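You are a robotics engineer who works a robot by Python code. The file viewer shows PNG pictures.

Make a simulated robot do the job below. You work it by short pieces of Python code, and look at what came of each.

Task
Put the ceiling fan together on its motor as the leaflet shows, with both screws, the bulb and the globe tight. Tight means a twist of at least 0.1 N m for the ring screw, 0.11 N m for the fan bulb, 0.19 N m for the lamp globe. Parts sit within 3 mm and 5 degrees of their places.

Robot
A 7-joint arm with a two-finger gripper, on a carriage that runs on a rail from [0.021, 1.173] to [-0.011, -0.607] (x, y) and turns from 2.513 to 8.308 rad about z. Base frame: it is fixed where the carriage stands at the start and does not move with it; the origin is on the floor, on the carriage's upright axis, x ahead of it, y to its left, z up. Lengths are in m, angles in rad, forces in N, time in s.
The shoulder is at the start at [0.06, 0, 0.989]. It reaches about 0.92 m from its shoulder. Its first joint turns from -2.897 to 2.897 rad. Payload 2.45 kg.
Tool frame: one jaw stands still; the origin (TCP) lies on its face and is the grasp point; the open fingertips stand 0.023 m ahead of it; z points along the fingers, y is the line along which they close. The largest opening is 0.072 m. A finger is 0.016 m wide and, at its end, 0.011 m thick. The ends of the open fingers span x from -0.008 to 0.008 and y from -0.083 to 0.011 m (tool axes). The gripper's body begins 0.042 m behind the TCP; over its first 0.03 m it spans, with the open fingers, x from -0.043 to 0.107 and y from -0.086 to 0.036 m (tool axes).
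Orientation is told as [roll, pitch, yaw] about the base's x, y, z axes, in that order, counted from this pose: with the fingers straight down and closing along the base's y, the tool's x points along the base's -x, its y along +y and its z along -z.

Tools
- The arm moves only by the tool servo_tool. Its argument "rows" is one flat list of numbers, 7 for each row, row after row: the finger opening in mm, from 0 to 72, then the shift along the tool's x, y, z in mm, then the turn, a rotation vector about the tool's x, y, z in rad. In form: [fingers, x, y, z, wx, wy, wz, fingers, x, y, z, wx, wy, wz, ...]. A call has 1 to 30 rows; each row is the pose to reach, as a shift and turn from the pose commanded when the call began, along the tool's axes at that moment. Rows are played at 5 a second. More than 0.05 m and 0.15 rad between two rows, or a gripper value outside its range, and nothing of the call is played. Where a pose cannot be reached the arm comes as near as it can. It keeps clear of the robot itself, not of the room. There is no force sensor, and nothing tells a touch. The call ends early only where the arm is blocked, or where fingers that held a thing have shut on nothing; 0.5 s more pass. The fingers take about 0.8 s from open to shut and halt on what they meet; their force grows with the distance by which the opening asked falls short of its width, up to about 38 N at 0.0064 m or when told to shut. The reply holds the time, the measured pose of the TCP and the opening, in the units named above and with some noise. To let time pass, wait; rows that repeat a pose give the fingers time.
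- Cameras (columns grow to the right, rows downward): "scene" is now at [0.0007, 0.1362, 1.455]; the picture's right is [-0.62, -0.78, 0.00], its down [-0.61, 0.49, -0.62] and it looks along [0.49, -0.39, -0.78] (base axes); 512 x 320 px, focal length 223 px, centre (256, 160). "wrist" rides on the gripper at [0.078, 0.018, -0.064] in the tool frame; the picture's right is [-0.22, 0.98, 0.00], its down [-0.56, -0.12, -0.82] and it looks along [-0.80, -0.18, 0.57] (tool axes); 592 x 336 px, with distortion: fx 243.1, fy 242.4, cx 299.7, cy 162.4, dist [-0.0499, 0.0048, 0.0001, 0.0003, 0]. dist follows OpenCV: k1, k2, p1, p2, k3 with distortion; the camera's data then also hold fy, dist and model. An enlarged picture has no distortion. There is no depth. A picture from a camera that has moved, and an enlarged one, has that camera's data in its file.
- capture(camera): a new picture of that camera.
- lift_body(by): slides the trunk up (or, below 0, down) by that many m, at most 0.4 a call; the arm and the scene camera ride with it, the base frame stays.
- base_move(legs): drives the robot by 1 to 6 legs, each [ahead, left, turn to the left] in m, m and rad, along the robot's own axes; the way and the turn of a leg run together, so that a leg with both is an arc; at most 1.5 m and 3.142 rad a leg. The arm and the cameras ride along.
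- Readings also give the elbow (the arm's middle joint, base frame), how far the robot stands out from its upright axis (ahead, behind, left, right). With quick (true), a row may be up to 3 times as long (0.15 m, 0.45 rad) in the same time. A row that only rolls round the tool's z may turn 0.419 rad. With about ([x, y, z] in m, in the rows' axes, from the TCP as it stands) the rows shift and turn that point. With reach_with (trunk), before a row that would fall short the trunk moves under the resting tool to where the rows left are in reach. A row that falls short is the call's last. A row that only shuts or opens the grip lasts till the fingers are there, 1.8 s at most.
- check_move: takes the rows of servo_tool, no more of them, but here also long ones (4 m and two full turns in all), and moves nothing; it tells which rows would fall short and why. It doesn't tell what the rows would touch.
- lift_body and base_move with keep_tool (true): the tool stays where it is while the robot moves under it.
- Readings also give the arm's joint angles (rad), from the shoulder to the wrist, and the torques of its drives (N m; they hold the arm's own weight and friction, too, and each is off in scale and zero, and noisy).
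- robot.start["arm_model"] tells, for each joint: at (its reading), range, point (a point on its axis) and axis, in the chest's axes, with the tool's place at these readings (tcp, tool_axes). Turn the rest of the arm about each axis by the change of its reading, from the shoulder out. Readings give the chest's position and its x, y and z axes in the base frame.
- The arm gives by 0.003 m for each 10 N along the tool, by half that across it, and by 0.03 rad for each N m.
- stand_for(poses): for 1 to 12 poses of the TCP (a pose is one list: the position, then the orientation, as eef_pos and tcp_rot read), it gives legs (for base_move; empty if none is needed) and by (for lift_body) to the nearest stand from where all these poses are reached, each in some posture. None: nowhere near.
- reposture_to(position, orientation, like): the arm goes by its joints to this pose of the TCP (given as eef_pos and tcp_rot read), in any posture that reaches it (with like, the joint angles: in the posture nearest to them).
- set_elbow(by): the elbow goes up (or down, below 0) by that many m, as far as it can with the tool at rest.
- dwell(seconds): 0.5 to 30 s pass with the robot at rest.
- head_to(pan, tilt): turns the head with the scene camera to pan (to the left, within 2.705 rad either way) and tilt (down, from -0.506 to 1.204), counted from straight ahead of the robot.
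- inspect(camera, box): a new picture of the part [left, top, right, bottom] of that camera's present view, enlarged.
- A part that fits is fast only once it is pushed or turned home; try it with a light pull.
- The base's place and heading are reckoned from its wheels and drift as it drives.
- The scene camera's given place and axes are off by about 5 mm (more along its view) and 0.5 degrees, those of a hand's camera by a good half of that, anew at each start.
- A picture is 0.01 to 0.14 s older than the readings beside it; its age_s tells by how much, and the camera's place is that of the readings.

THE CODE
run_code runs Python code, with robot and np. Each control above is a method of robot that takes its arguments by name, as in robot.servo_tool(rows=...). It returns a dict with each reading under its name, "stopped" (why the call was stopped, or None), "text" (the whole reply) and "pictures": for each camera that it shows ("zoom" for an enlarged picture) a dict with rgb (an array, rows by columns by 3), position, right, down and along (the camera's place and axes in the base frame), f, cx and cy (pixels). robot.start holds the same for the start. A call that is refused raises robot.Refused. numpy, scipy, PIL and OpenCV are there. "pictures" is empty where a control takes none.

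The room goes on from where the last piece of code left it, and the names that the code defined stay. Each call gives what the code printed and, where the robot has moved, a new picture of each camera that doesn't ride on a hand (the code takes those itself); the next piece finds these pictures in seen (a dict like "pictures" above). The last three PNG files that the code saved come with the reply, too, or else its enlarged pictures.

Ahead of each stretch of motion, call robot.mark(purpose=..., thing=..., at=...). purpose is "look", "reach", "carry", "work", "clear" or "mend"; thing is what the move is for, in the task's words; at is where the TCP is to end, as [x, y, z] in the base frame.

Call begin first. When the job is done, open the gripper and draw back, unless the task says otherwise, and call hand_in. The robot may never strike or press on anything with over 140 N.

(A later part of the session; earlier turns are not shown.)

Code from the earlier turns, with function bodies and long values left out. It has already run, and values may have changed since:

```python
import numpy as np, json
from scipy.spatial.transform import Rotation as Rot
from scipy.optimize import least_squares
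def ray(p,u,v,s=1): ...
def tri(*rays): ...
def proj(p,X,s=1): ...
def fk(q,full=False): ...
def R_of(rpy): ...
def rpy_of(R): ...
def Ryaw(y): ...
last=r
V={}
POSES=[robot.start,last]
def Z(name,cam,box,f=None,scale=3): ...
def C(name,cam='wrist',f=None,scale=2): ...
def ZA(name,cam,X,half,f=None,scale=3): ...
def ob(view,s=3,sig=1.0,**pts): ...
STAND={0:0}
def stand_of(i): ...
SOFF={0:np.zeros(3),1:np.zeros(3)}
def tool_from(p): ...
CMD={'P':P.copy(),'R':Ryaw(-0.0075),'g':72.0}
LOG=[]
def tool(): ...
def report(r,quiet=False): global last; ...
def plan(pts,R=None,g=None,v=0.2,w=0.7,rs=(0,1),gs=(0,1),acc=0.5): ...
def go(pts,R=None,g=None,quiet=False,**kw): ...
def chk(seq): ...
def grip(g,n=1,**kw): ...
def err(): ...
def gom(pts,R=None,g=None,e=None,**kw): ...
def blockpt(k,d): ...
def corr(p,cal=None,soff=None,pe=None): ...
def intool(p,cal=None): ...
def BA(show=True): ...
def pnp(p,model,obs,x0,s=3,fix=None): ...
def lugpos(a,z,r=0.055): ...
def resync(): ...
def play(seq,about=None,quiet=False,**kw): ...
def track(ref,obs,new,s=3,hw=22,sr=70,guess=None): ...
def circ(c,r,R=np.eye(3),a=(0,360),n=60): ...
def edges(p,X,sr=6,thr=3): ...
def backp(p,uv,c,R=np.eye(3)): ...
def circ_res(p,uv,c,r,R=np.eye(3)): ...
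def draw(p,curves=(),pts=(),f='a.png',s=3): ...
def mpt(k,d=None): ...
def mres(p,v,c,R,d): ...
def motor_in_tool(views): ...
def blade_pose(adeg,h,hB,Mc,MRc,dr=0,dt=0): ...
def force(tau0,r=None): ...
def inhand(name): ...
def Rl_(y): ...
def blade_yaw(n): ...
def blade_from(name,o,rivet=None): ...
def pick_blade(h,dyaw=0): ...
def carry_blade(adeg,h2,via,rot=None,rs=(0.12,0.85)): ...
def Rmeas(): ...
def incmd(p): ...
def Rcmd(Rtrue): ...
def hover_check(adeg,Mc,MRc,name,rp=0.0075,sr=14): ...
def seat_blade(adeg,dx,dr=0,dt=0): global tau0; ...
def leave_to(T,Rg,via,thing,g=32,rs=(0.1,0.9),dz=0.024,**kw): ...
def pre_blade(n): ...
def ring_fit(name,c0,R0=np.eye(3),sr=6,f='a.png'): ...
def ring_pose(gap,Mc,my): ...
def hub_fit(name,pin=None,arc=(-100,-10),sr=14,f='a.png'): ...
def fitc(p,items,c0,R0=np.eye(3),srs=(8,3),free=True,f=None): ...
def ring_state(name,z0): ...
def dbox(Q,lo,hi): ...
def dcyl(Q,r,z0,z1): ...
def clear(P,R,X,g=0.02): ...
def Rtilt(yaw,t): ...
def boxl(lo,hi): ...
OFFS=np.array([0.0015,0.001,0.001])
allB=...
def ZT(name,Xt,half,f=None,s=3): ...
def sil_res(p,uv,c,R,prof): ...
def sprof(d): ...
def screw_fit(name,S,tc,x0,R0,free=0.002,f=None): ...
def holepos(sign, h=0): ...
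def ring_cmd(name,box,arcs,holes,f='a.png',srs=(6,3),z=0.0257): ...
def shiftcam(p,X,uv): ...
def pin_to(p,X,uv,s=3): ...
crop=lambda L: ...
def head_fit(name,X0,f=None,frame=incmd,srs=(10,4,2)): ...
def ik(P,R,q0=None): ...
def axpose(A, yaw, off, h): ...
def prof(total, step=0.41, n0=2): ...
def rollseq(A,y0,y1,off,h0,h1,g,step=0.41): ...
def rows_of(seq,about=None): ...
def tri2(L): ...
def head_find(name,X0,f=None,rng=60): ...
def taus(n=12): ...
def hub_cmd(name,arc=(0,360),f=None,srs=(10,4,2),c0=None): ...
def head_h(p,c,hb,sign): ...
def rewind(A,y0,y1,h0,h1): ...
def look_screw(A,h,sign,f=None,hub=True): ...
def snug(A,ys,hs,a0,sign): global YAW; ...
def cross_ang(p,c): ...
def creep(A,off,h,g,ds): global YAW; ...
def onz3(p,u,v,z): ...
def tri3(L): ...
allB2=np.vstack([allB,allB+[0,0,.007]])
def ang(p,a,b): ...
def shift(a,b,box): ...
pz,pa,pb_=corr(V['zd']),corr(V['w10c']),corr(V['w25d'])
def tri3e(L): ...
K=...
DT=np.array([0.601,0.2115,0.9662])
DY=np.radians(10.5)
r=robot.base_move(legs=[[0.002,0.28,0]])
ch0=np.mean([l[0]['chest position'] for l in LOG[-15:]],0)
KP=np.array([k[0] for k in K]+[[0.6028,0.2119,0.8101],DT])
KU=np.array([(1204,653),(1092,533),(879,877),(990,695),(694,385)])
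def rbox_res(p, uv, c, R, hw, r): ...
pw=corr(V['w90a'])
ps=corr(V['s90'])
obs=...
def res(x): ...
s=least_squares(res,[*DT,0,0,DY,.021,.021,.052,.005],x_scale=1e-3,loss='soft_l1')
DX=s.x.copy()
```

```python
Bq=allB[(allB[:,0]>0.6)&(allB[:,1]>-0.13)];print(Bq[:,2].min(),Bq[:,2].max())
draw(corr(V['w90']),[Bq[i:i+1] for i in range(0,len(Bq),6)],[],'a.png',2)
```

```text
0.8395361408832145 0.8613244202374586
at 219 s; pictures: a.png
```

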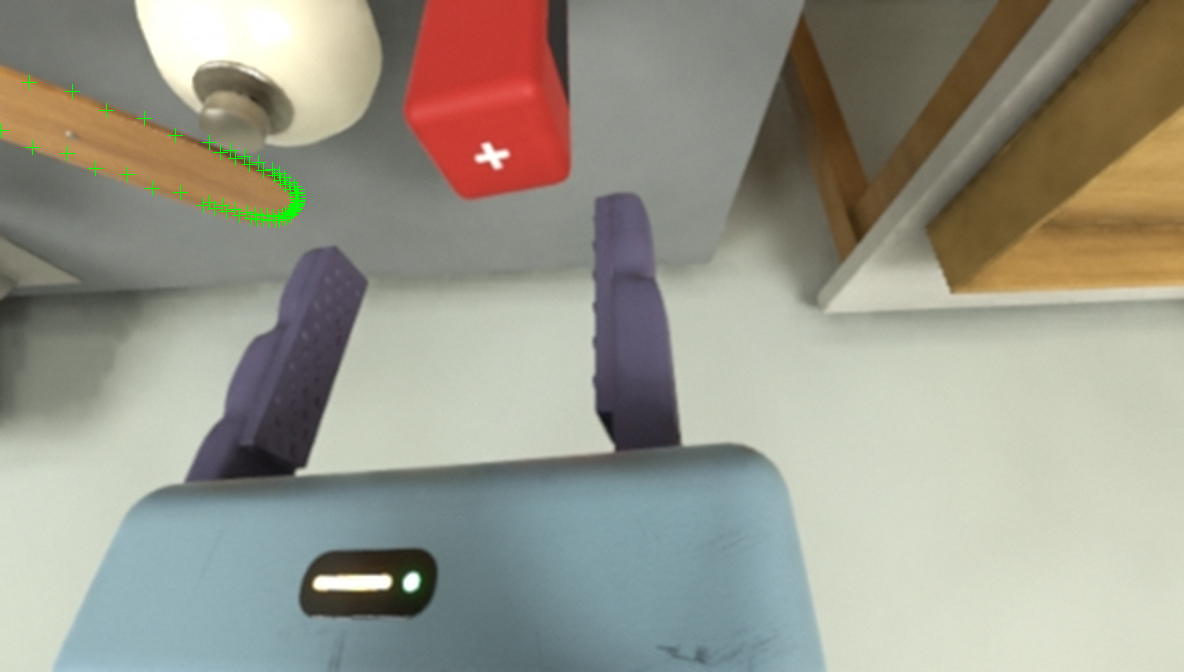

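```python
def ba2cmd(X,name):
    a,b=corr(V[name]),incmd(V[name]);Ra=np.array([a['right'],a['down'],a['along']]);Rb=np.array([b['right'],b['down'],b['along']])
    return b['position']+Rb.T@(Ra@(X-a['position']))
DTc=ba2cmd(DX[:3],'w90a');print(DTc)
RDv=Rtilt(0.186,np.radians(-9));gT=np.array([0,-.020,.005])
PD=DTc+[0,0,-.033]-RDv@gT;yv=RDv[:,1]
seq=plan([PD+yv*.009+[0,0,.045],PD+yv*.004],RDv,56,v=0.1,rs=(0,.6),gs=(0.3,1));chk(seq+[(PD+[0,0,.08],RDv,0),(PD+[0,-.03,.16],RDv,0)])
play(seq)
C('w91','wrist','a.png');Z('w91a','wrist',(170,0,370,200),'b.png')
```

```text
[0.6022 0.2129 0.9674]
9 every row is in reach
t 220.7 stopped None P [0.5989 0.2356 0.9384] rpy [-0.0007  0.1604  0.1919] g 0.0558 
  err mm [ 0.3621 -1.0073 -0.9649] rot [-0.0013  0.0031  0.0061] 
  q [-0.244, 0.901, 0.496, 1.171, -0.789, 1.553, 0.056] tau [0.9, -25.28, 3.63, -9.35, 0.11, 0.07, 0.4]
at 221 s; pictures: scene, a.png, b.png
```

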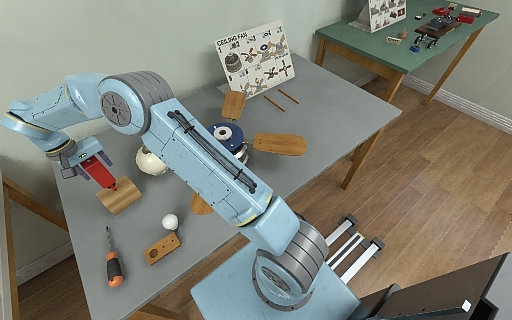

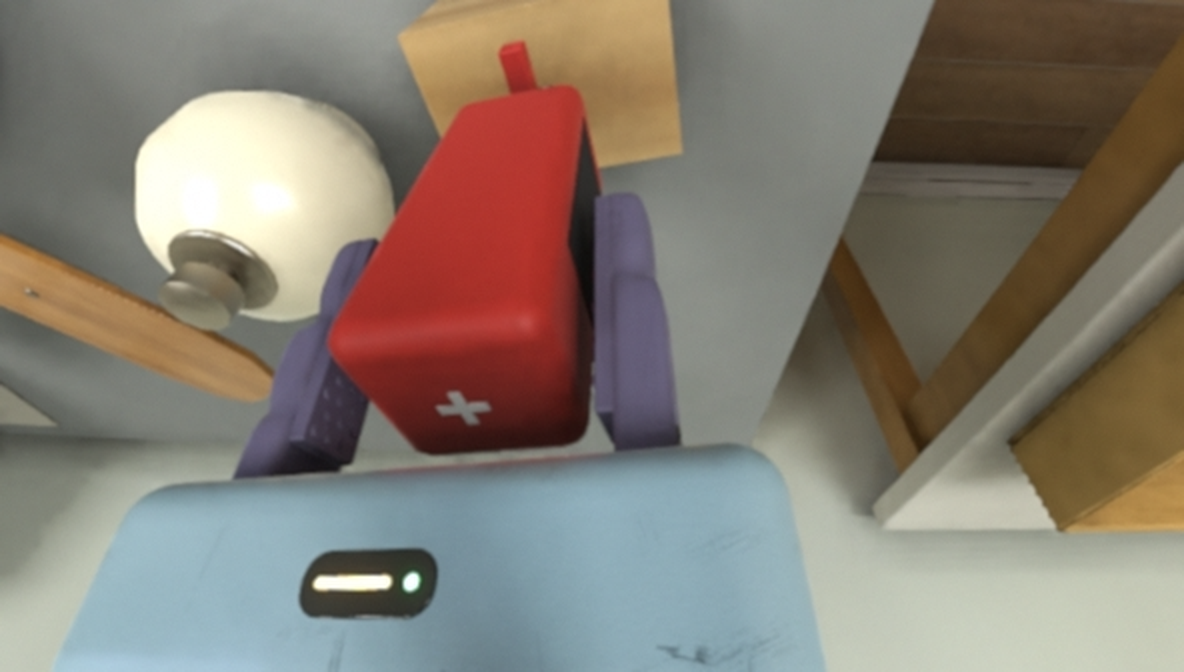

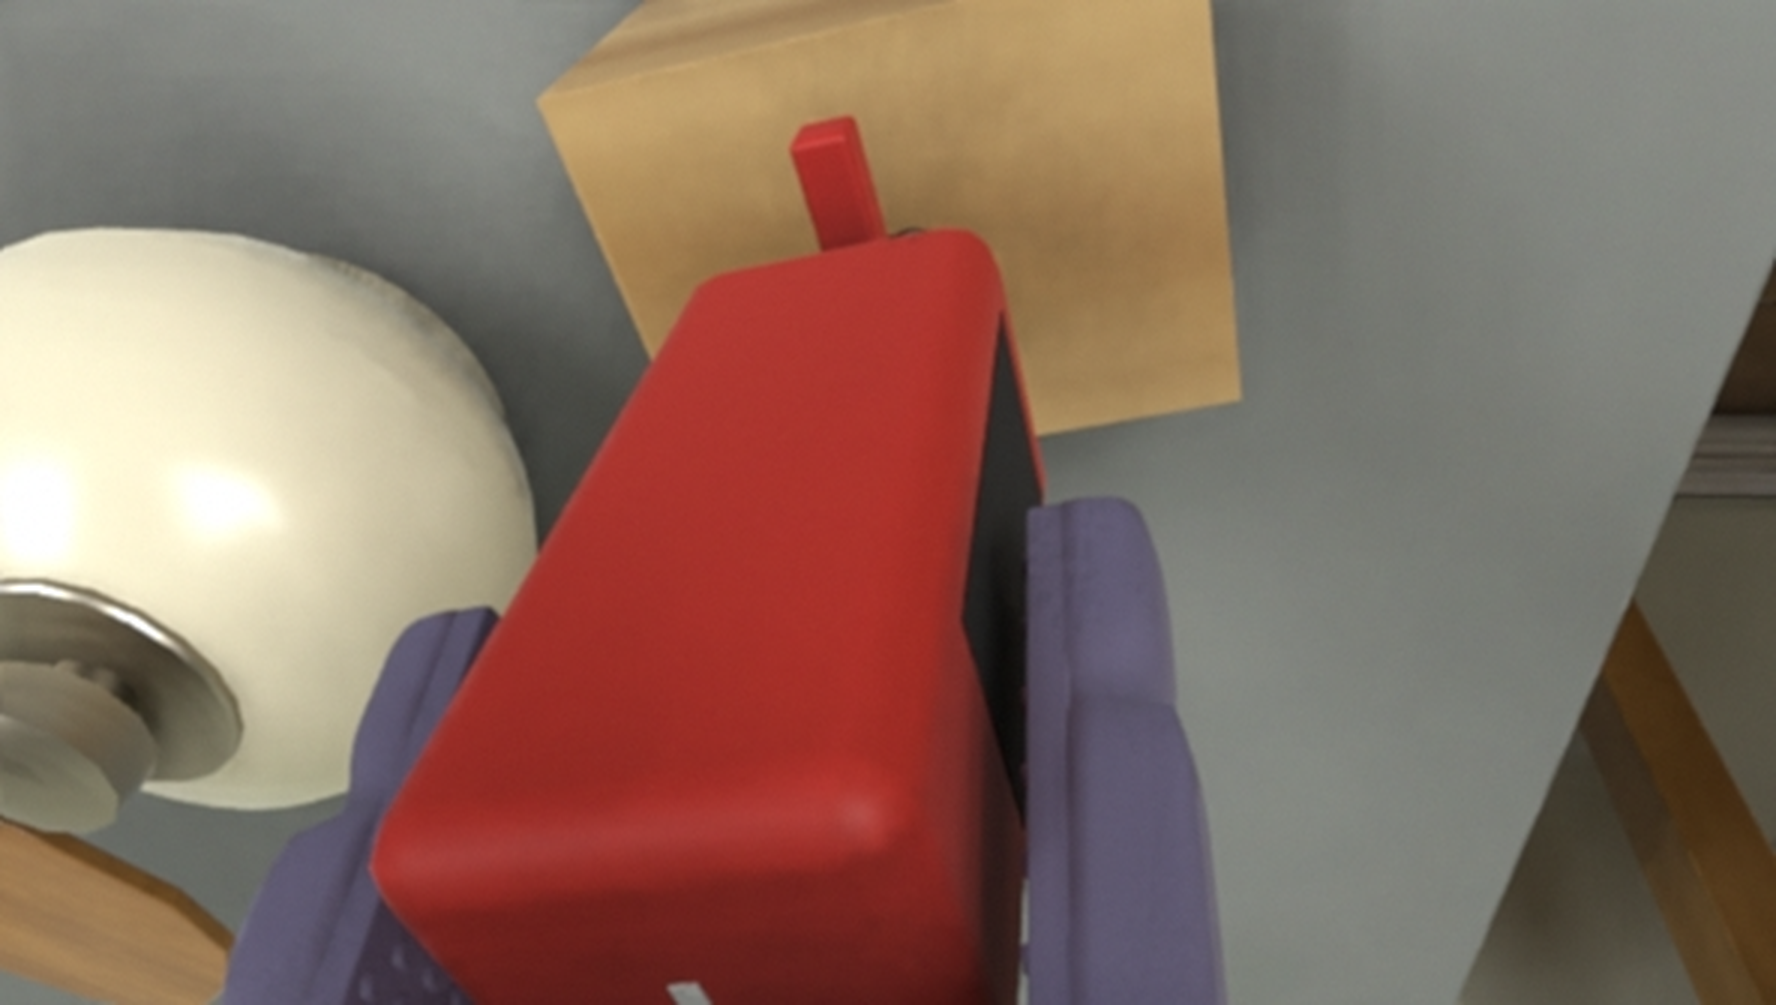

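```python
Z('w91b','wrist',(150,100,330,240));pt=intool(V['w91a'])
S=[(700,288),(560,525),(385,825),(371,868),(400,915),(465,998),(760,266),(930,233),(985,245),(1003,290),(1040,470)]
Rh0=Rmeas().T@Rot.from_euler('z',0.187).as_matrix()
def res(x):
    R=Rot.from_rotvec(x[3:]).as_matrix()@Rh0
    return np.concatenate([rbox_res(pt,S,x[:3],R,DX[6:9],DX[9])/2e-4,(proj(intool(V['w91']),x[:3],2)[0]-[463,408])/1,x[3:]/.005])
s=least_squares(res,[.005,-.024,-.028,0,0,0],x_scale=1e-3,loss='soft_l1');print(s.x*1e3,s.fun.round(1))
gap=-s.x[1]-.0202;print(gap)
PD=CMD['P']-yv*gap
play([(PD,RDv,52),(PD,RDv,0)]);tauD0=np.array(last['joint torques'])
robot.mark(purpose='carry',thing='screwdriver',at=[0.59,-0.167,1.07])
go(PD+[0,0,.085],v=0.08);print(force(tauD0))
Z('w92a','wrist',(220,0,320,57),'a.png');ZA('s92','scene',np.array([0.603,0.212,0.85]),0.06,'b.png')
```

```text
[  3.6528 -26.1289 -25.6404  -6.9727  -5.9241   3.137 ] [ 0.2  0.2 -0.4  0.3 -1.   1.9  0.2 -1.  -0.2  1.8 -0.2  0.2  0.5 -1.4 -1.2  0.6]
0.005928931621506411
t 221.9 stopped None P [0.5997 0.2308 0.9396] rpy [0.0023 0.1603 0.188 ] g 0.0414 
  err mm [0.1076 0.039  0.2874] rot [0.0017 0.0036 0.0016] 
  q [-0.232, 0.895, 0.496, 1.185, -0.782, 1.543, 0.056] tau [2.1, -25.21, 3.3, -9.34, -0.22, 0.08, 0.34]
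t 224.3 stopped None P [0.6004 0.2298 1.0235] rpy [0.0031 0.159  0.1882] g 0.0414 
  err mm [ 0.7954 -0.9806 -0.8379] rot [0.0027 0.0024 0.0017] 
  q [-0.262, 0.82, 0.466, 1.047, -0.827, 1.791, -0.093] tau [1.43, -26.72, 3.63, -10.42, 0.02, 0.18, 0.39]
[-1.12 -1.67 -3.04  0.09 -0.21  0.05]
at 224 s; pictures: scene, a.png, b.png
```

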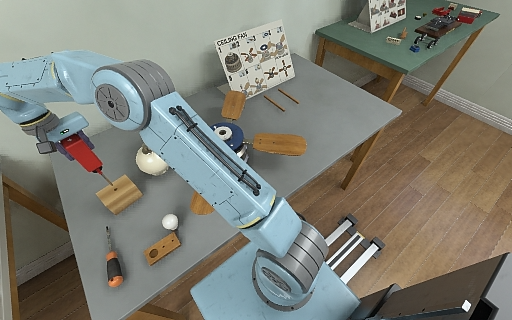

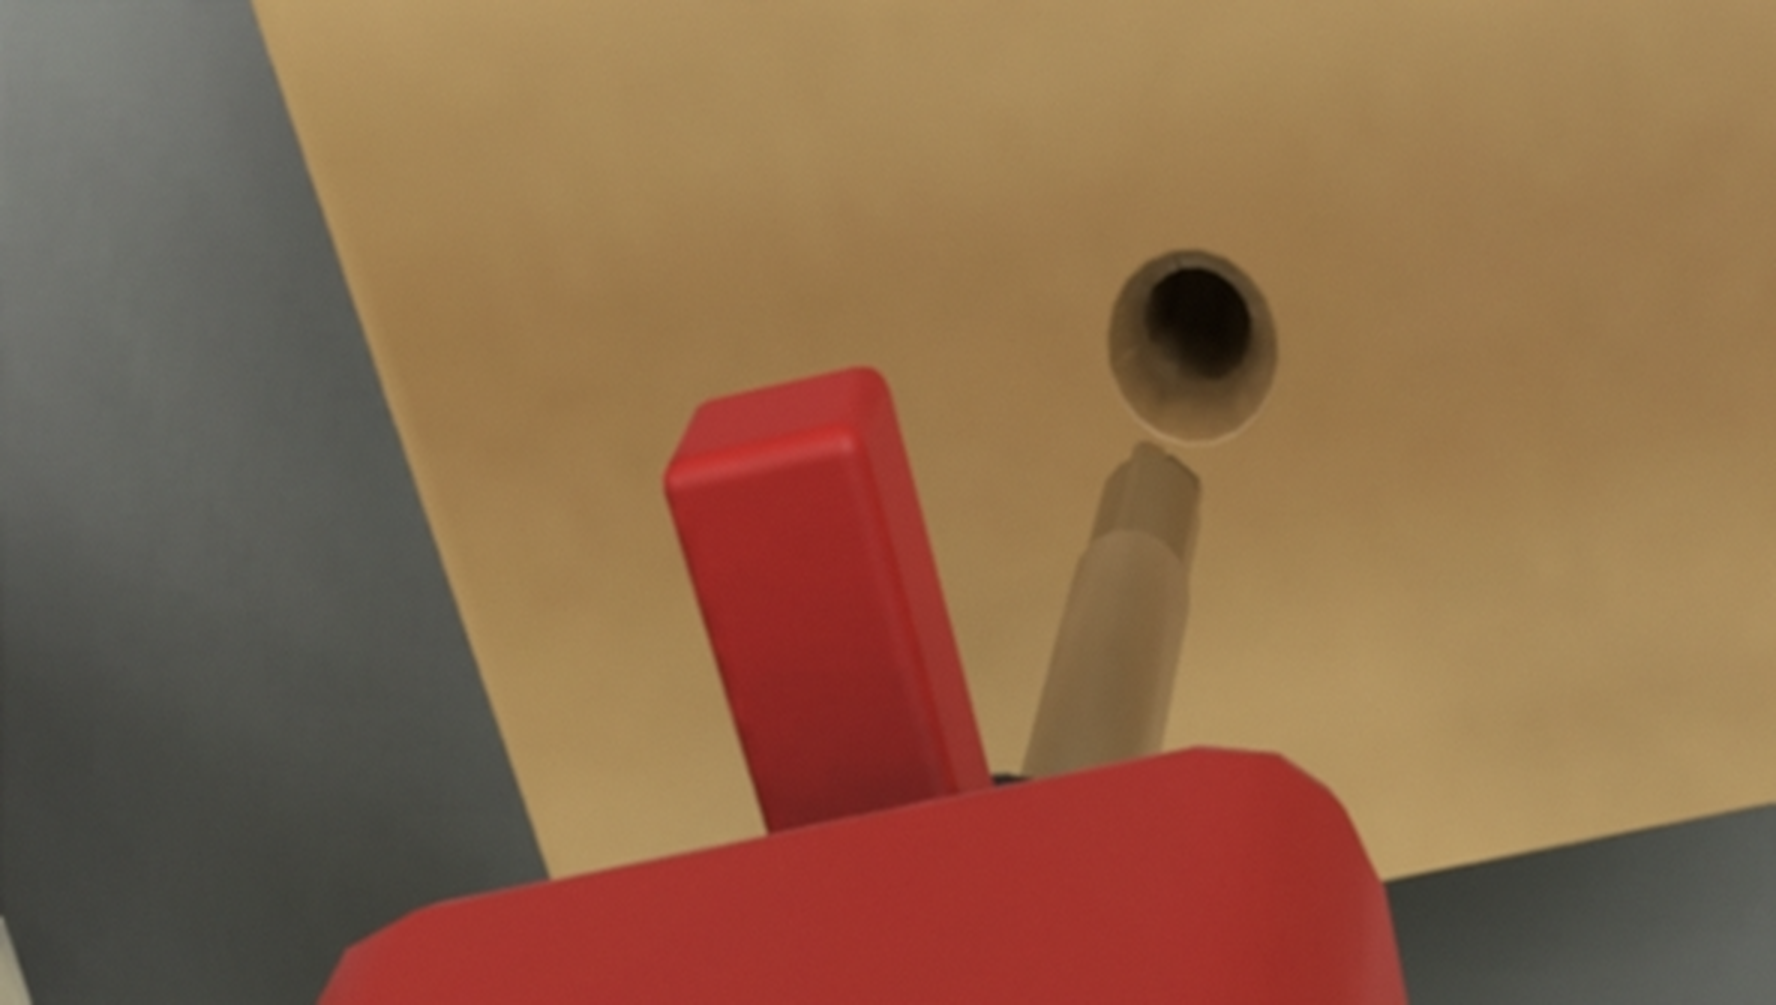

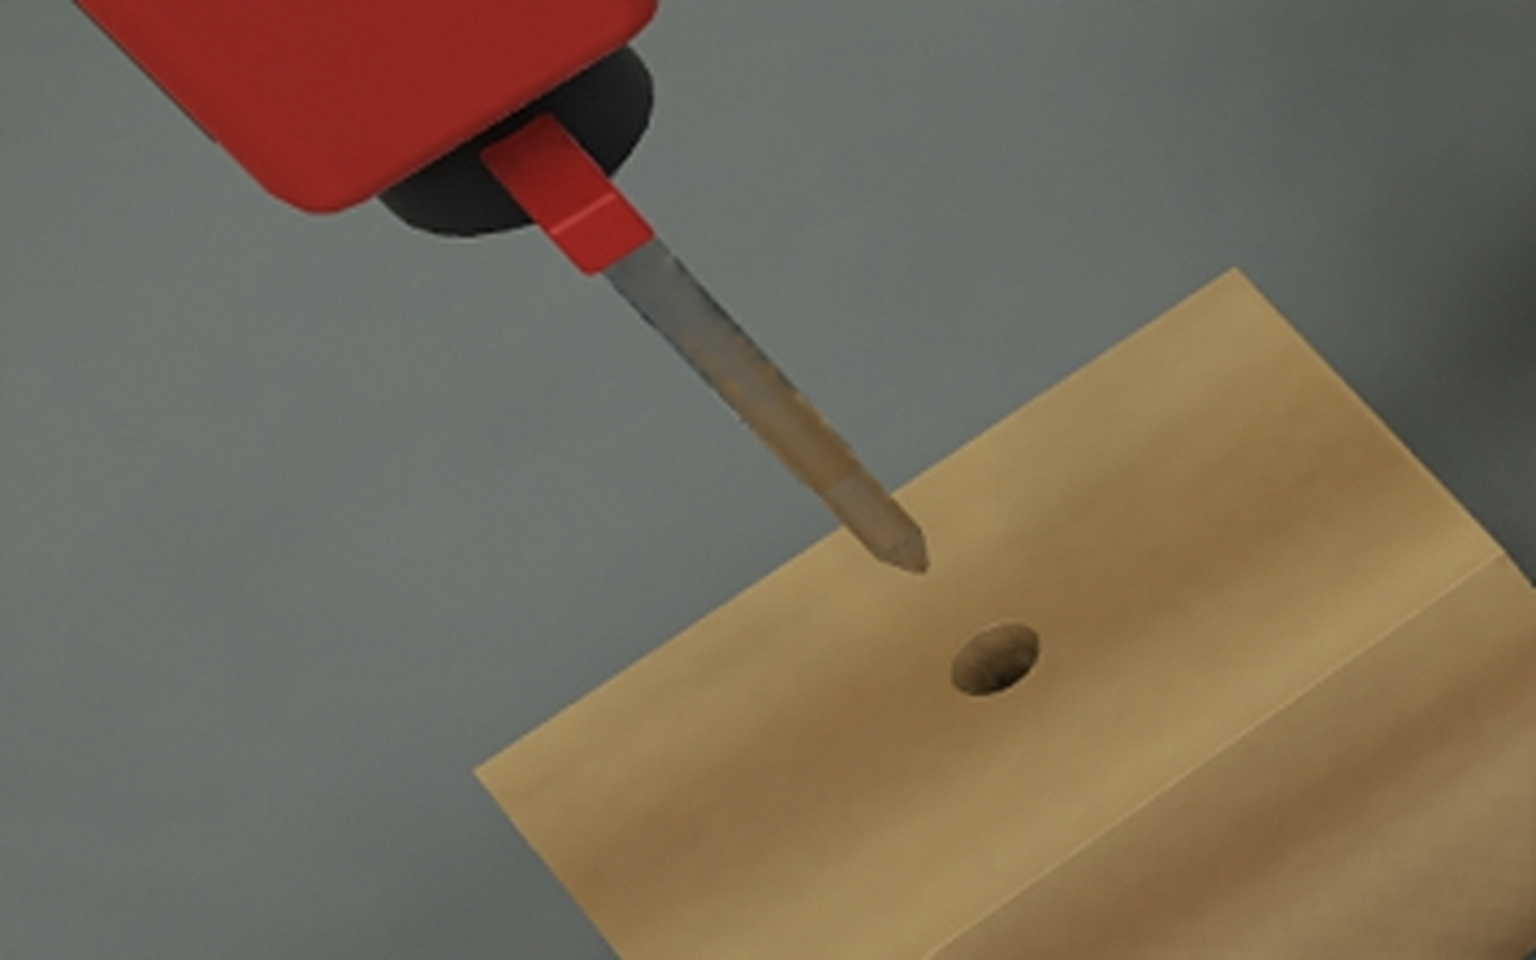

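```python
HB=np.array([0.6028,0.2119,0.8101]);Hc=ba2cmd(HB,'w92a')
pw=incmd(V['w92a']);print(Hc,proj(pw,Hc,3));Hc=onz3(pw,1193,346,Hc[2]);print(Hc)
ps=pin_to(corr(V['s92']),Hc,(995,659))
T,e=tri3e([(pw,1157,458),(ps,924,570)]);print(T,e,(T-Hc)*1e3)
Rm=Rmeas();bitT=Rm.T@(T-CMD['P']);print(bitT*1e3)
C('w92','wrist','a.png');Z('w92b','wrist',(170,0,370,200),'b.png')
Pout=CMD['P'].copy();Rout=CMD['R'].copy()
```

```text
[0.6025 0.2123 0.8109] [[1185.2719  292.0243]]
[0.6056 0.2126 0.8109]
[0.6062 0.2116 0.8309] [1.  0.7] [ 0.6843 -1.0116 19.9292]
[-33.3438 -20.6673 190.5085]
at 224 s; pictures: a.png, b.png
```

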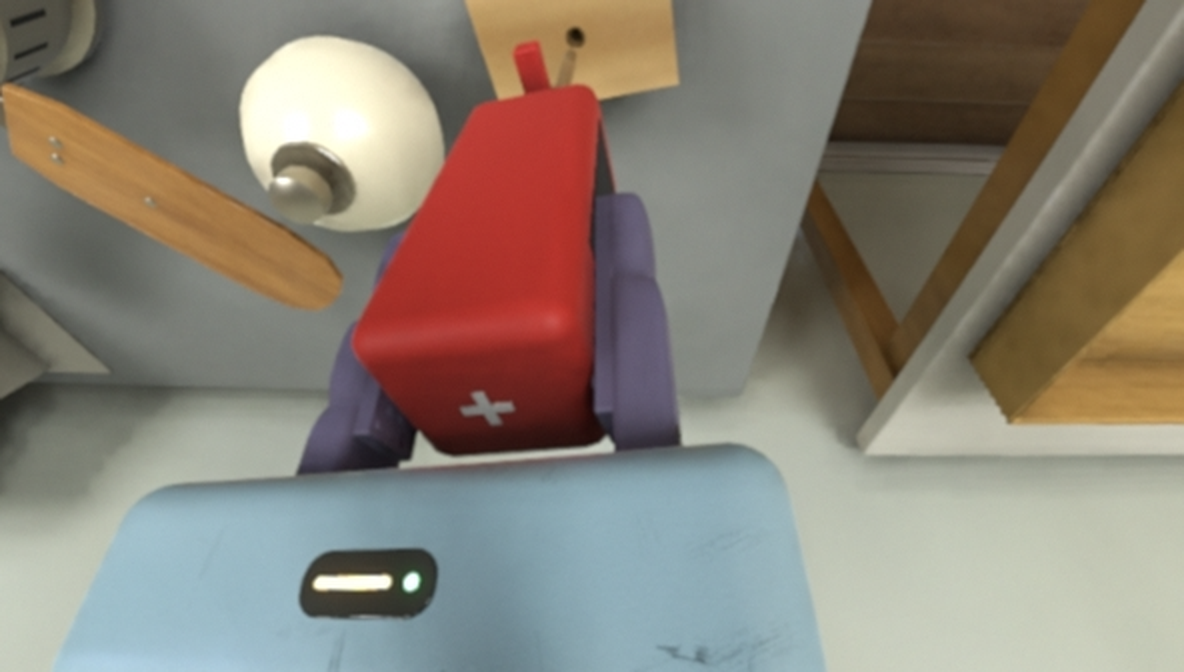

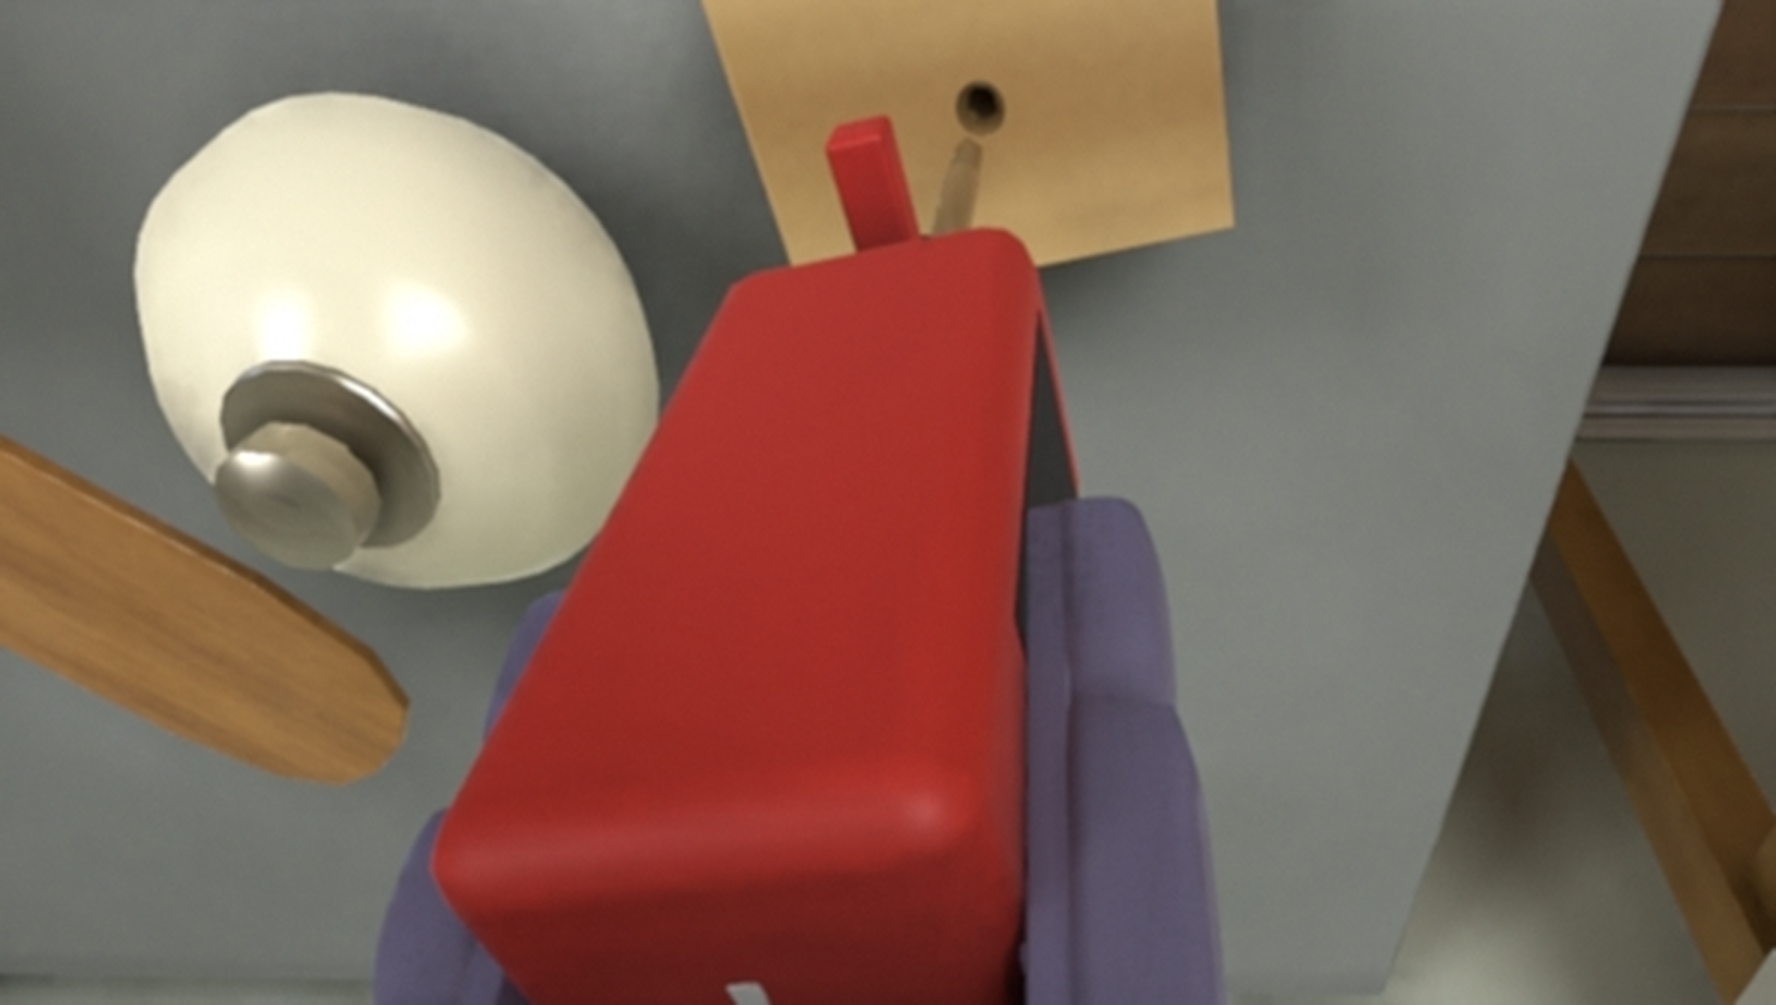

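```python
topB=np.array([0.5950,-0.1866,0.8735])
Pt=topB+[0.001,0,.014]-Rm@bitT
seq=plan([CMD['P']+[-.004,-.04,.075],Pt+[0,.15,.03],Pt+[0,.01,.025],Pt],None,0,v=0.2)
print([(round(1e3*np.linalg.norm(allB2-(P-OFFS+R@bitT),axis=1).min())) for P,R,g in seq]);chk(seq)
play(seq)
Z('w93a','wrist',(220,0,320,57),'a.png');ZA('s93','scene',topB+[0,0,.01],0.04,'b.png');C('w93','wrist','c.png')
```

```text
[195, 185, 166, 143, 122, 100, 79, 61, 49, 55, 40, 32, 26, 22]
14 every row is in reach
t 227.5 stopped None P [ 0.5897 -0.1682  1.0804] rpy [0.0035 0.1599 0.1856] g 0.0414 
  err mm [ 0.349  -0.7429 -0.5291] rot [ 0.0028  0.0034 -0.001 ] 
  q [0.422, 0.585, 0.4, 1.292, -0.803, 1.766, -0.761] tau [1.02, -23.83, 2.41, -11.0, -0.27, 0.08, 0.39]
at 227 s; pictures: scene, a.png, b.png, c.png
```

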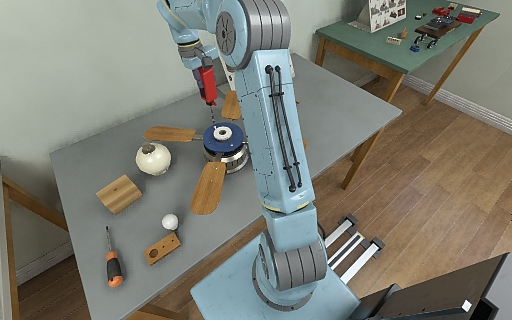

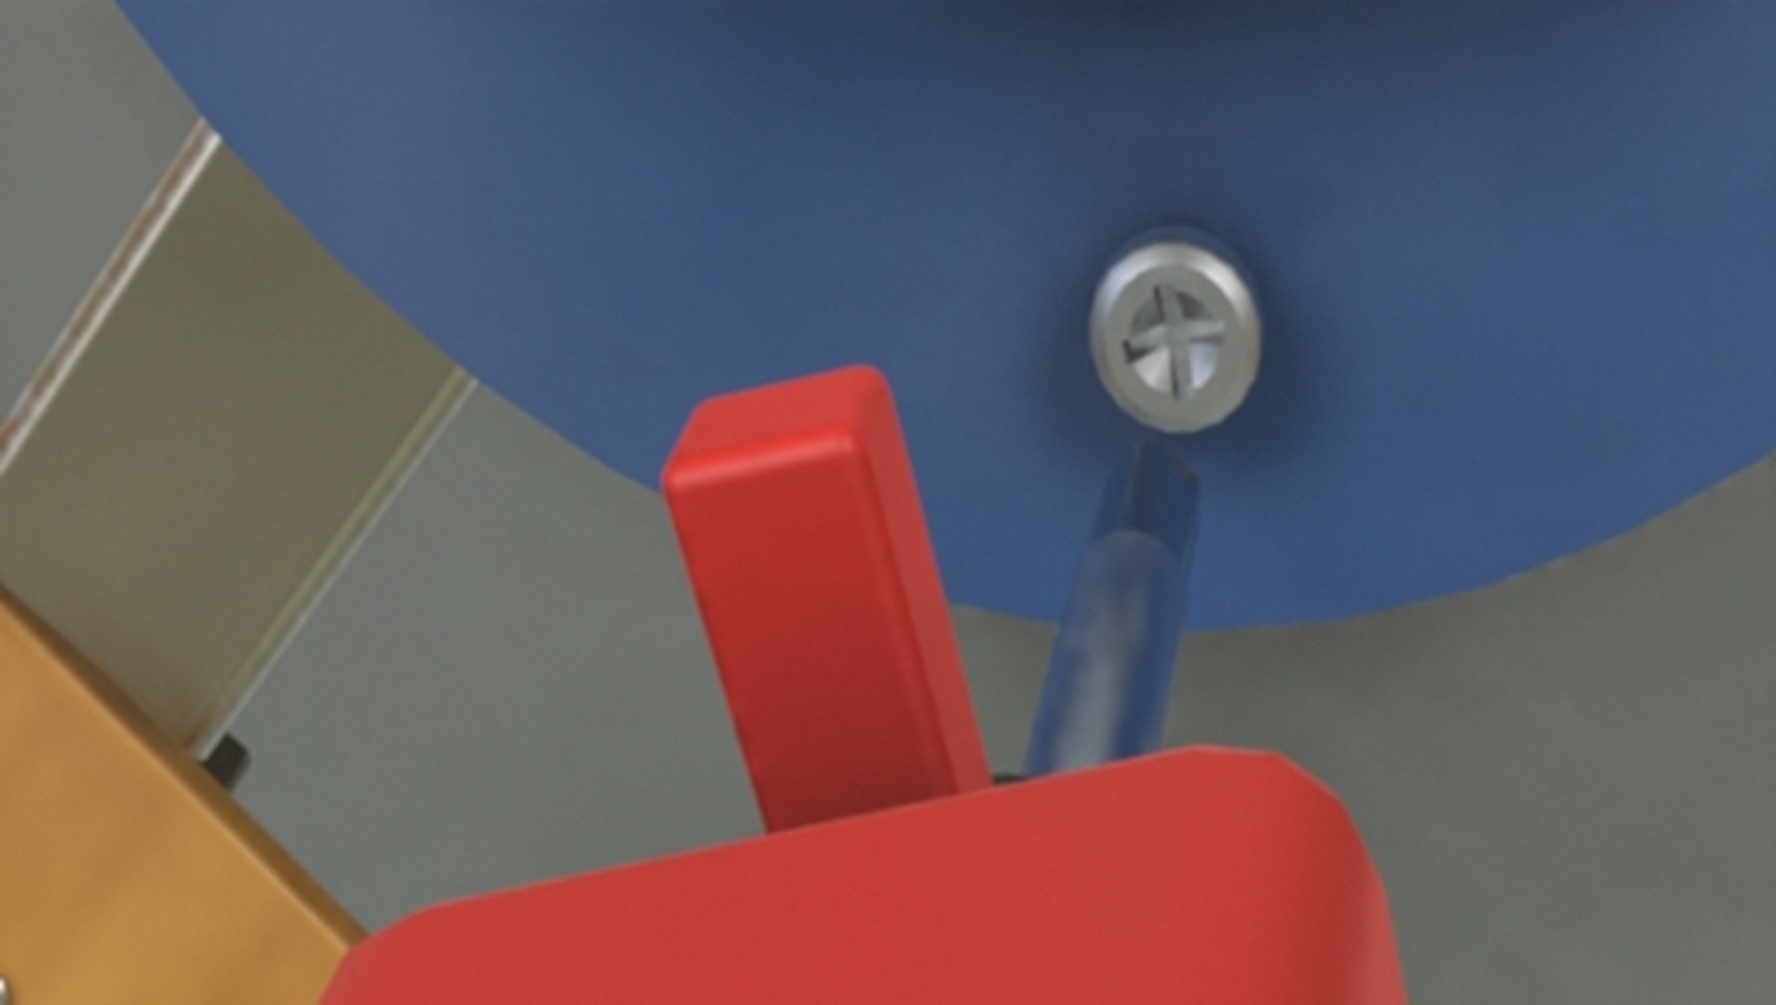

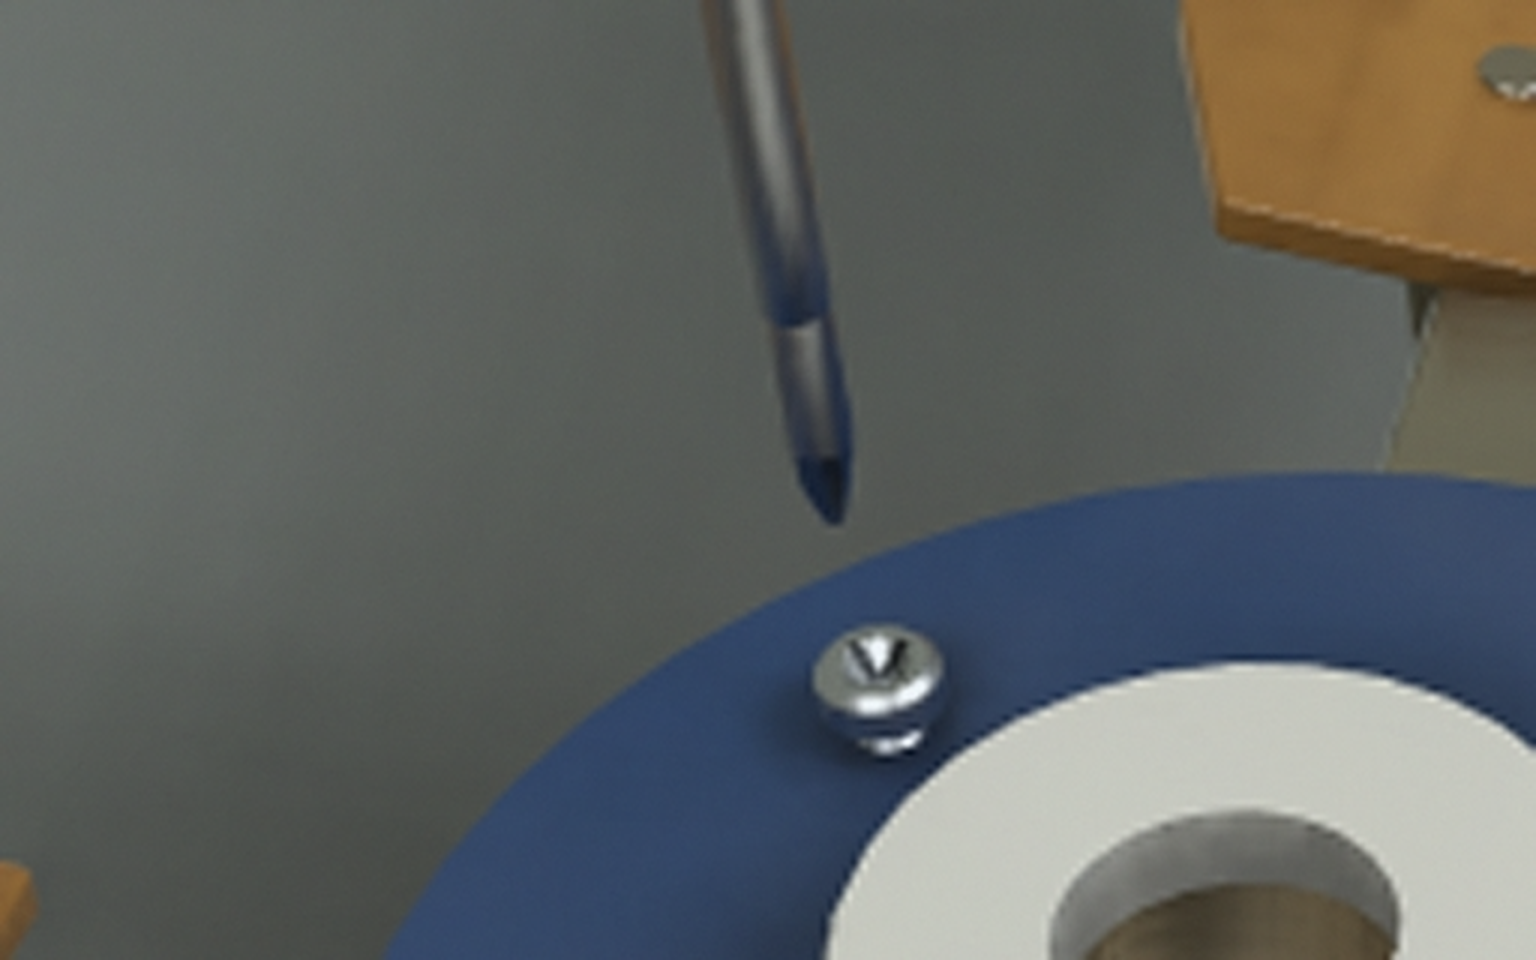

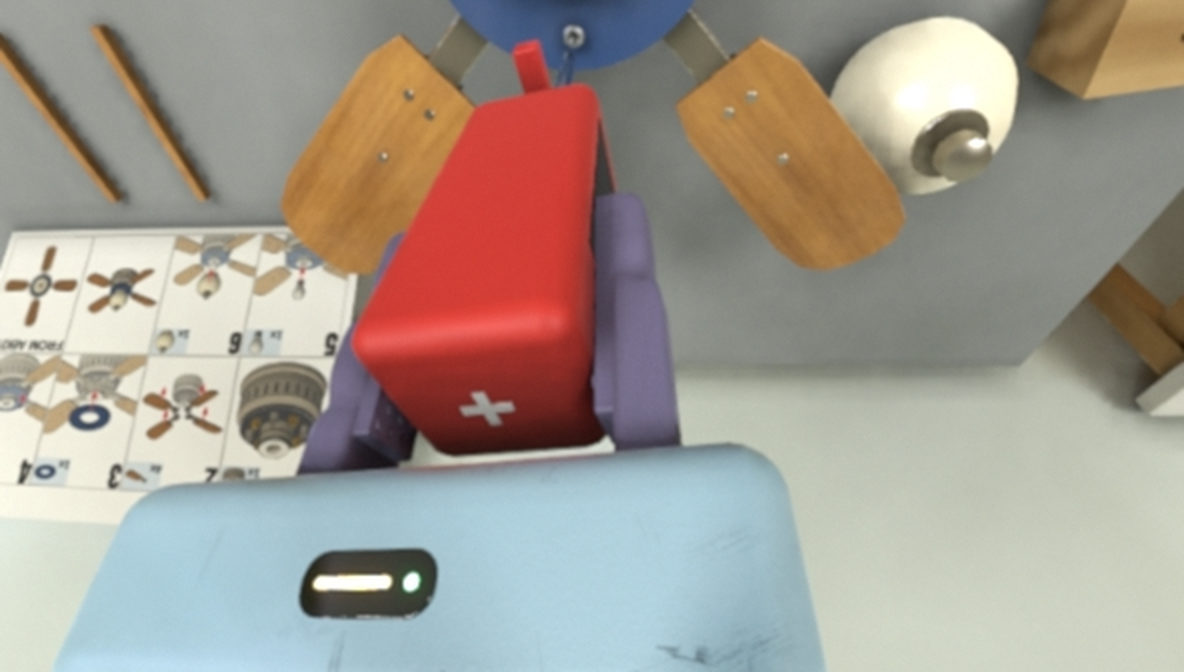

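```python
def bit_off(wn,sn,hw,hs,ts,z,tw=(1157,458)):
    pw=incmd(V[wn]);Hc=onz3(pw,*hw,z);ps=pin_to(corr(V[sn]),Hc,hs);T,e=tri3e([(pw,*tw),(ps,*ts)]);print('head',Hc,'bit-head',(T-Hc)*1e3,e,'bit in tool',Rmeas().T@(T-CMD['P'])*1e3);return T-Hc
d=bit_off('w93a','s93',(1178,348),(877,660),(835,523),0.8735)
go(CMD['P']-d+[0,0,.0005],v=0.03);tauD=np.array(last['joint torques'])
Z('w94a','wrist',(220,0,320,57),'a.png');ZA('s94','scene',topB+[0,0,.01],0.04,'b.png')
```

```text
head [ 0.5937 -0.1859  0.8735] bit-head [ 2.5888 -0.3028 13.3077] [6.5 4.6] bit in tool [-33.8787 -20.5266 191.0999]
t 228.9 stopped None P [ 0.5866 -0.1676  1.0666] rpy [0.0018 0.1608 0.187 ] g 0.0414 
  err mm [-0.1987 -0.464  -1.5533] rot [0.0011 0.0039 0.0007] 
  q [0.429, 0.585, 0.401, 1.333, -0.782, 1.71, -0.73] tau [1.03, -22.72, 2.53, -11.0, -0.22, 0.09, 0.34]
at 229 s; pictures: scene, a.png, b.png
```

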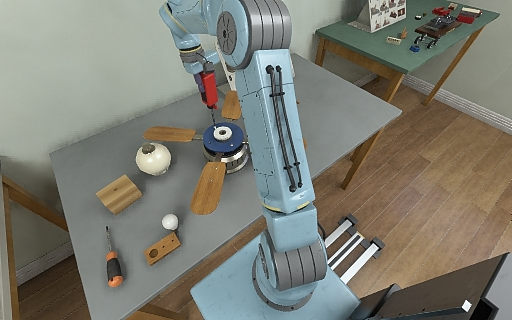

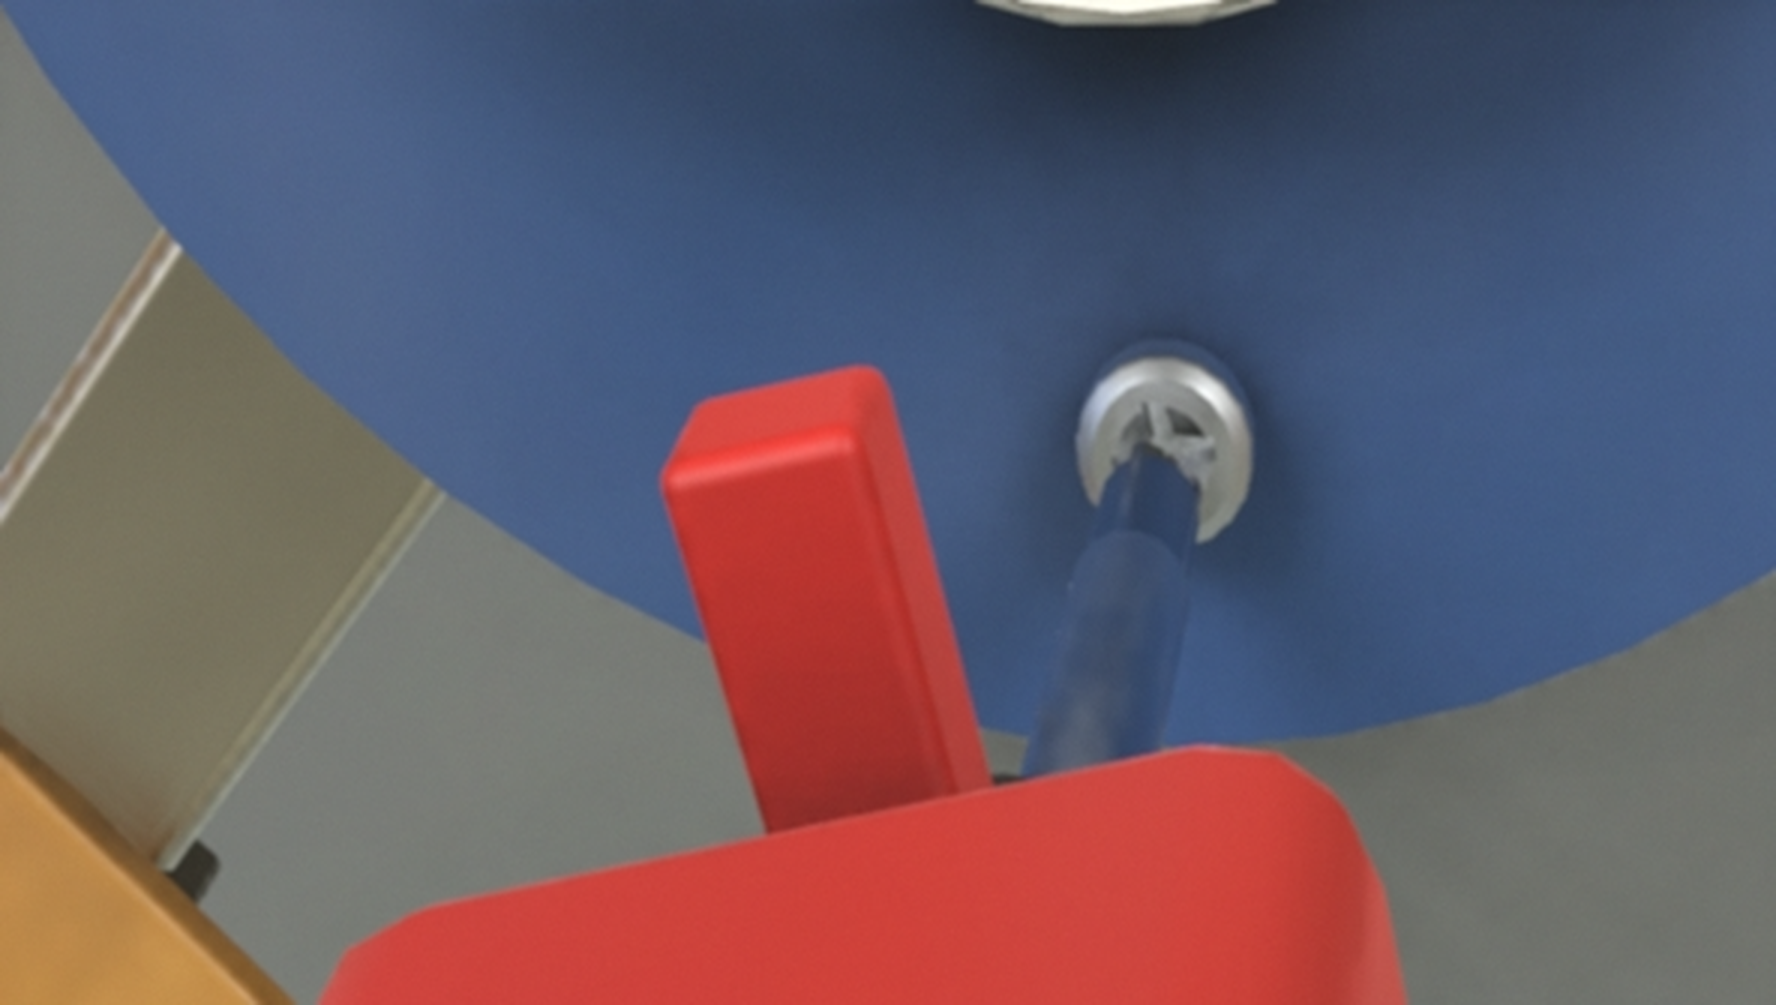

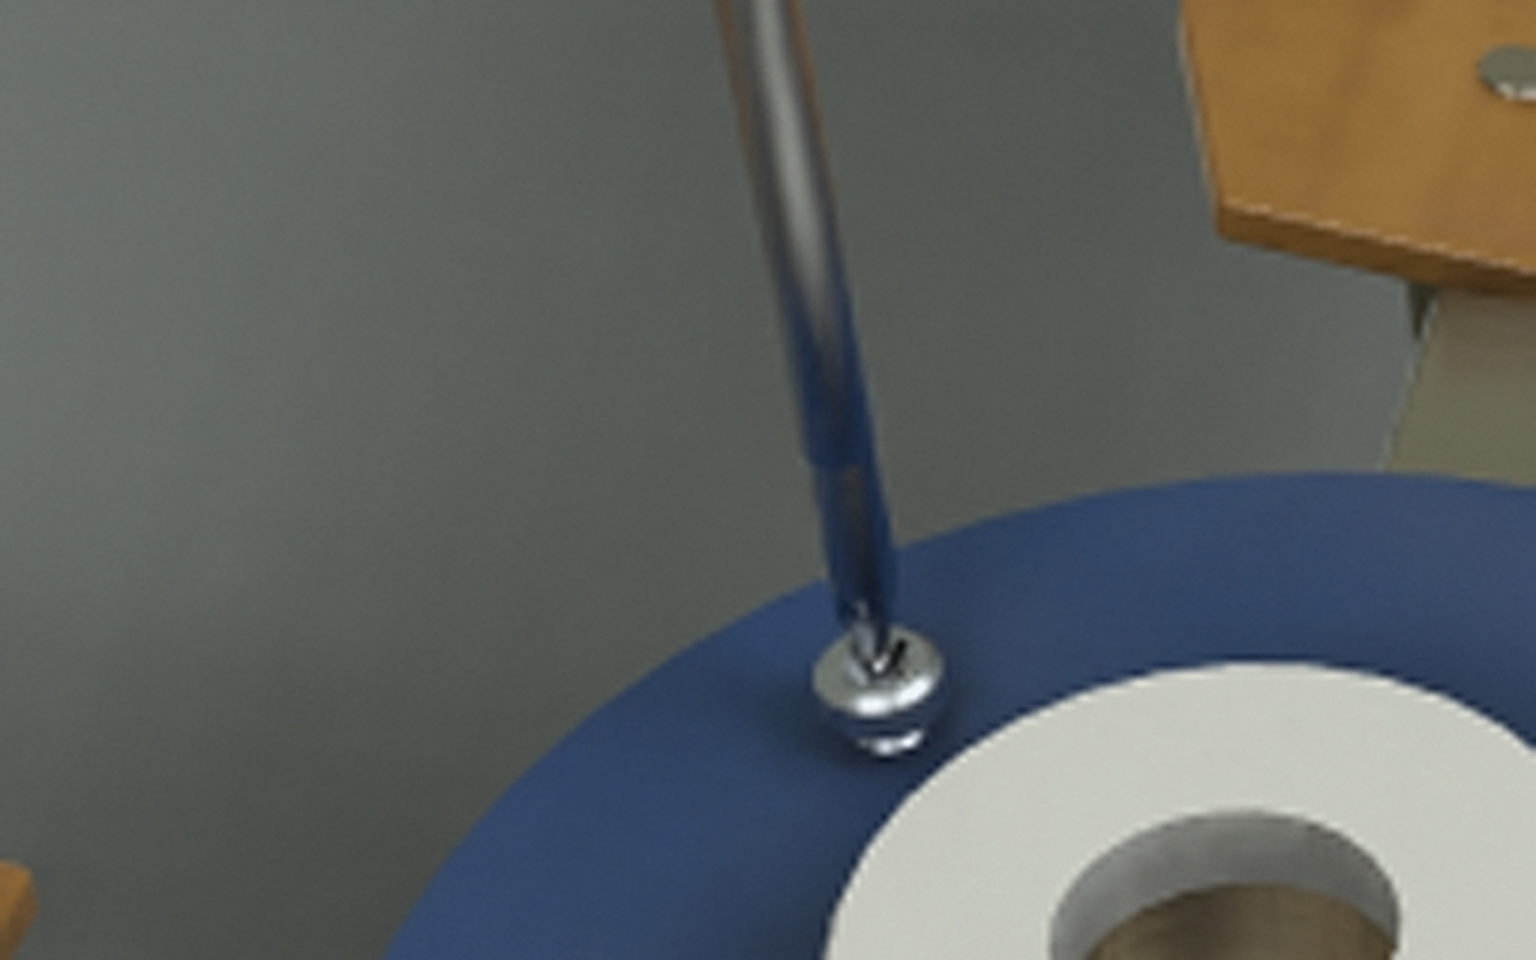

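```python
robot.mark(purpose='work',thing='ring screw',at=[float(x) for x in CMD['P']-[0,0,.013]])
Pm0=CMD['P']+[0,.0003,0]
def shots(n,fs=('a.png','b.png'),X=None):
    X=topB if X is None else X
    Z('w%sa'%n,'wrist',(220,0,320,57),fs[0]);ZA('s%s'%n,'scene',X+[0,0,.01],0.04,fs[1])
go(Pm0-[0,0,.0065],v=0.015);print(force(tauD))
shots(95)
```

```text
t 229.9 stopped None P [ 0.5885 -0.1683  1.0638] rpy [0.0008 0.1611 0.1867] g 0.0414 
  err mm [ 1.6888 -1.4531  2.1412] rot [0.     0.0041 0.0006] 
  q [0.428, 0.588, 0.401, 1.342, -0.778, 1.696, -0.719] tau [1.18, -19.8, 1.98, -9.63, -0.25, -0.08, 0.3]
[-0.58  0.54  5.25 -0.05 -0.07 -0.03]
at 230 s; pictures: scene, a.png, b.png
```

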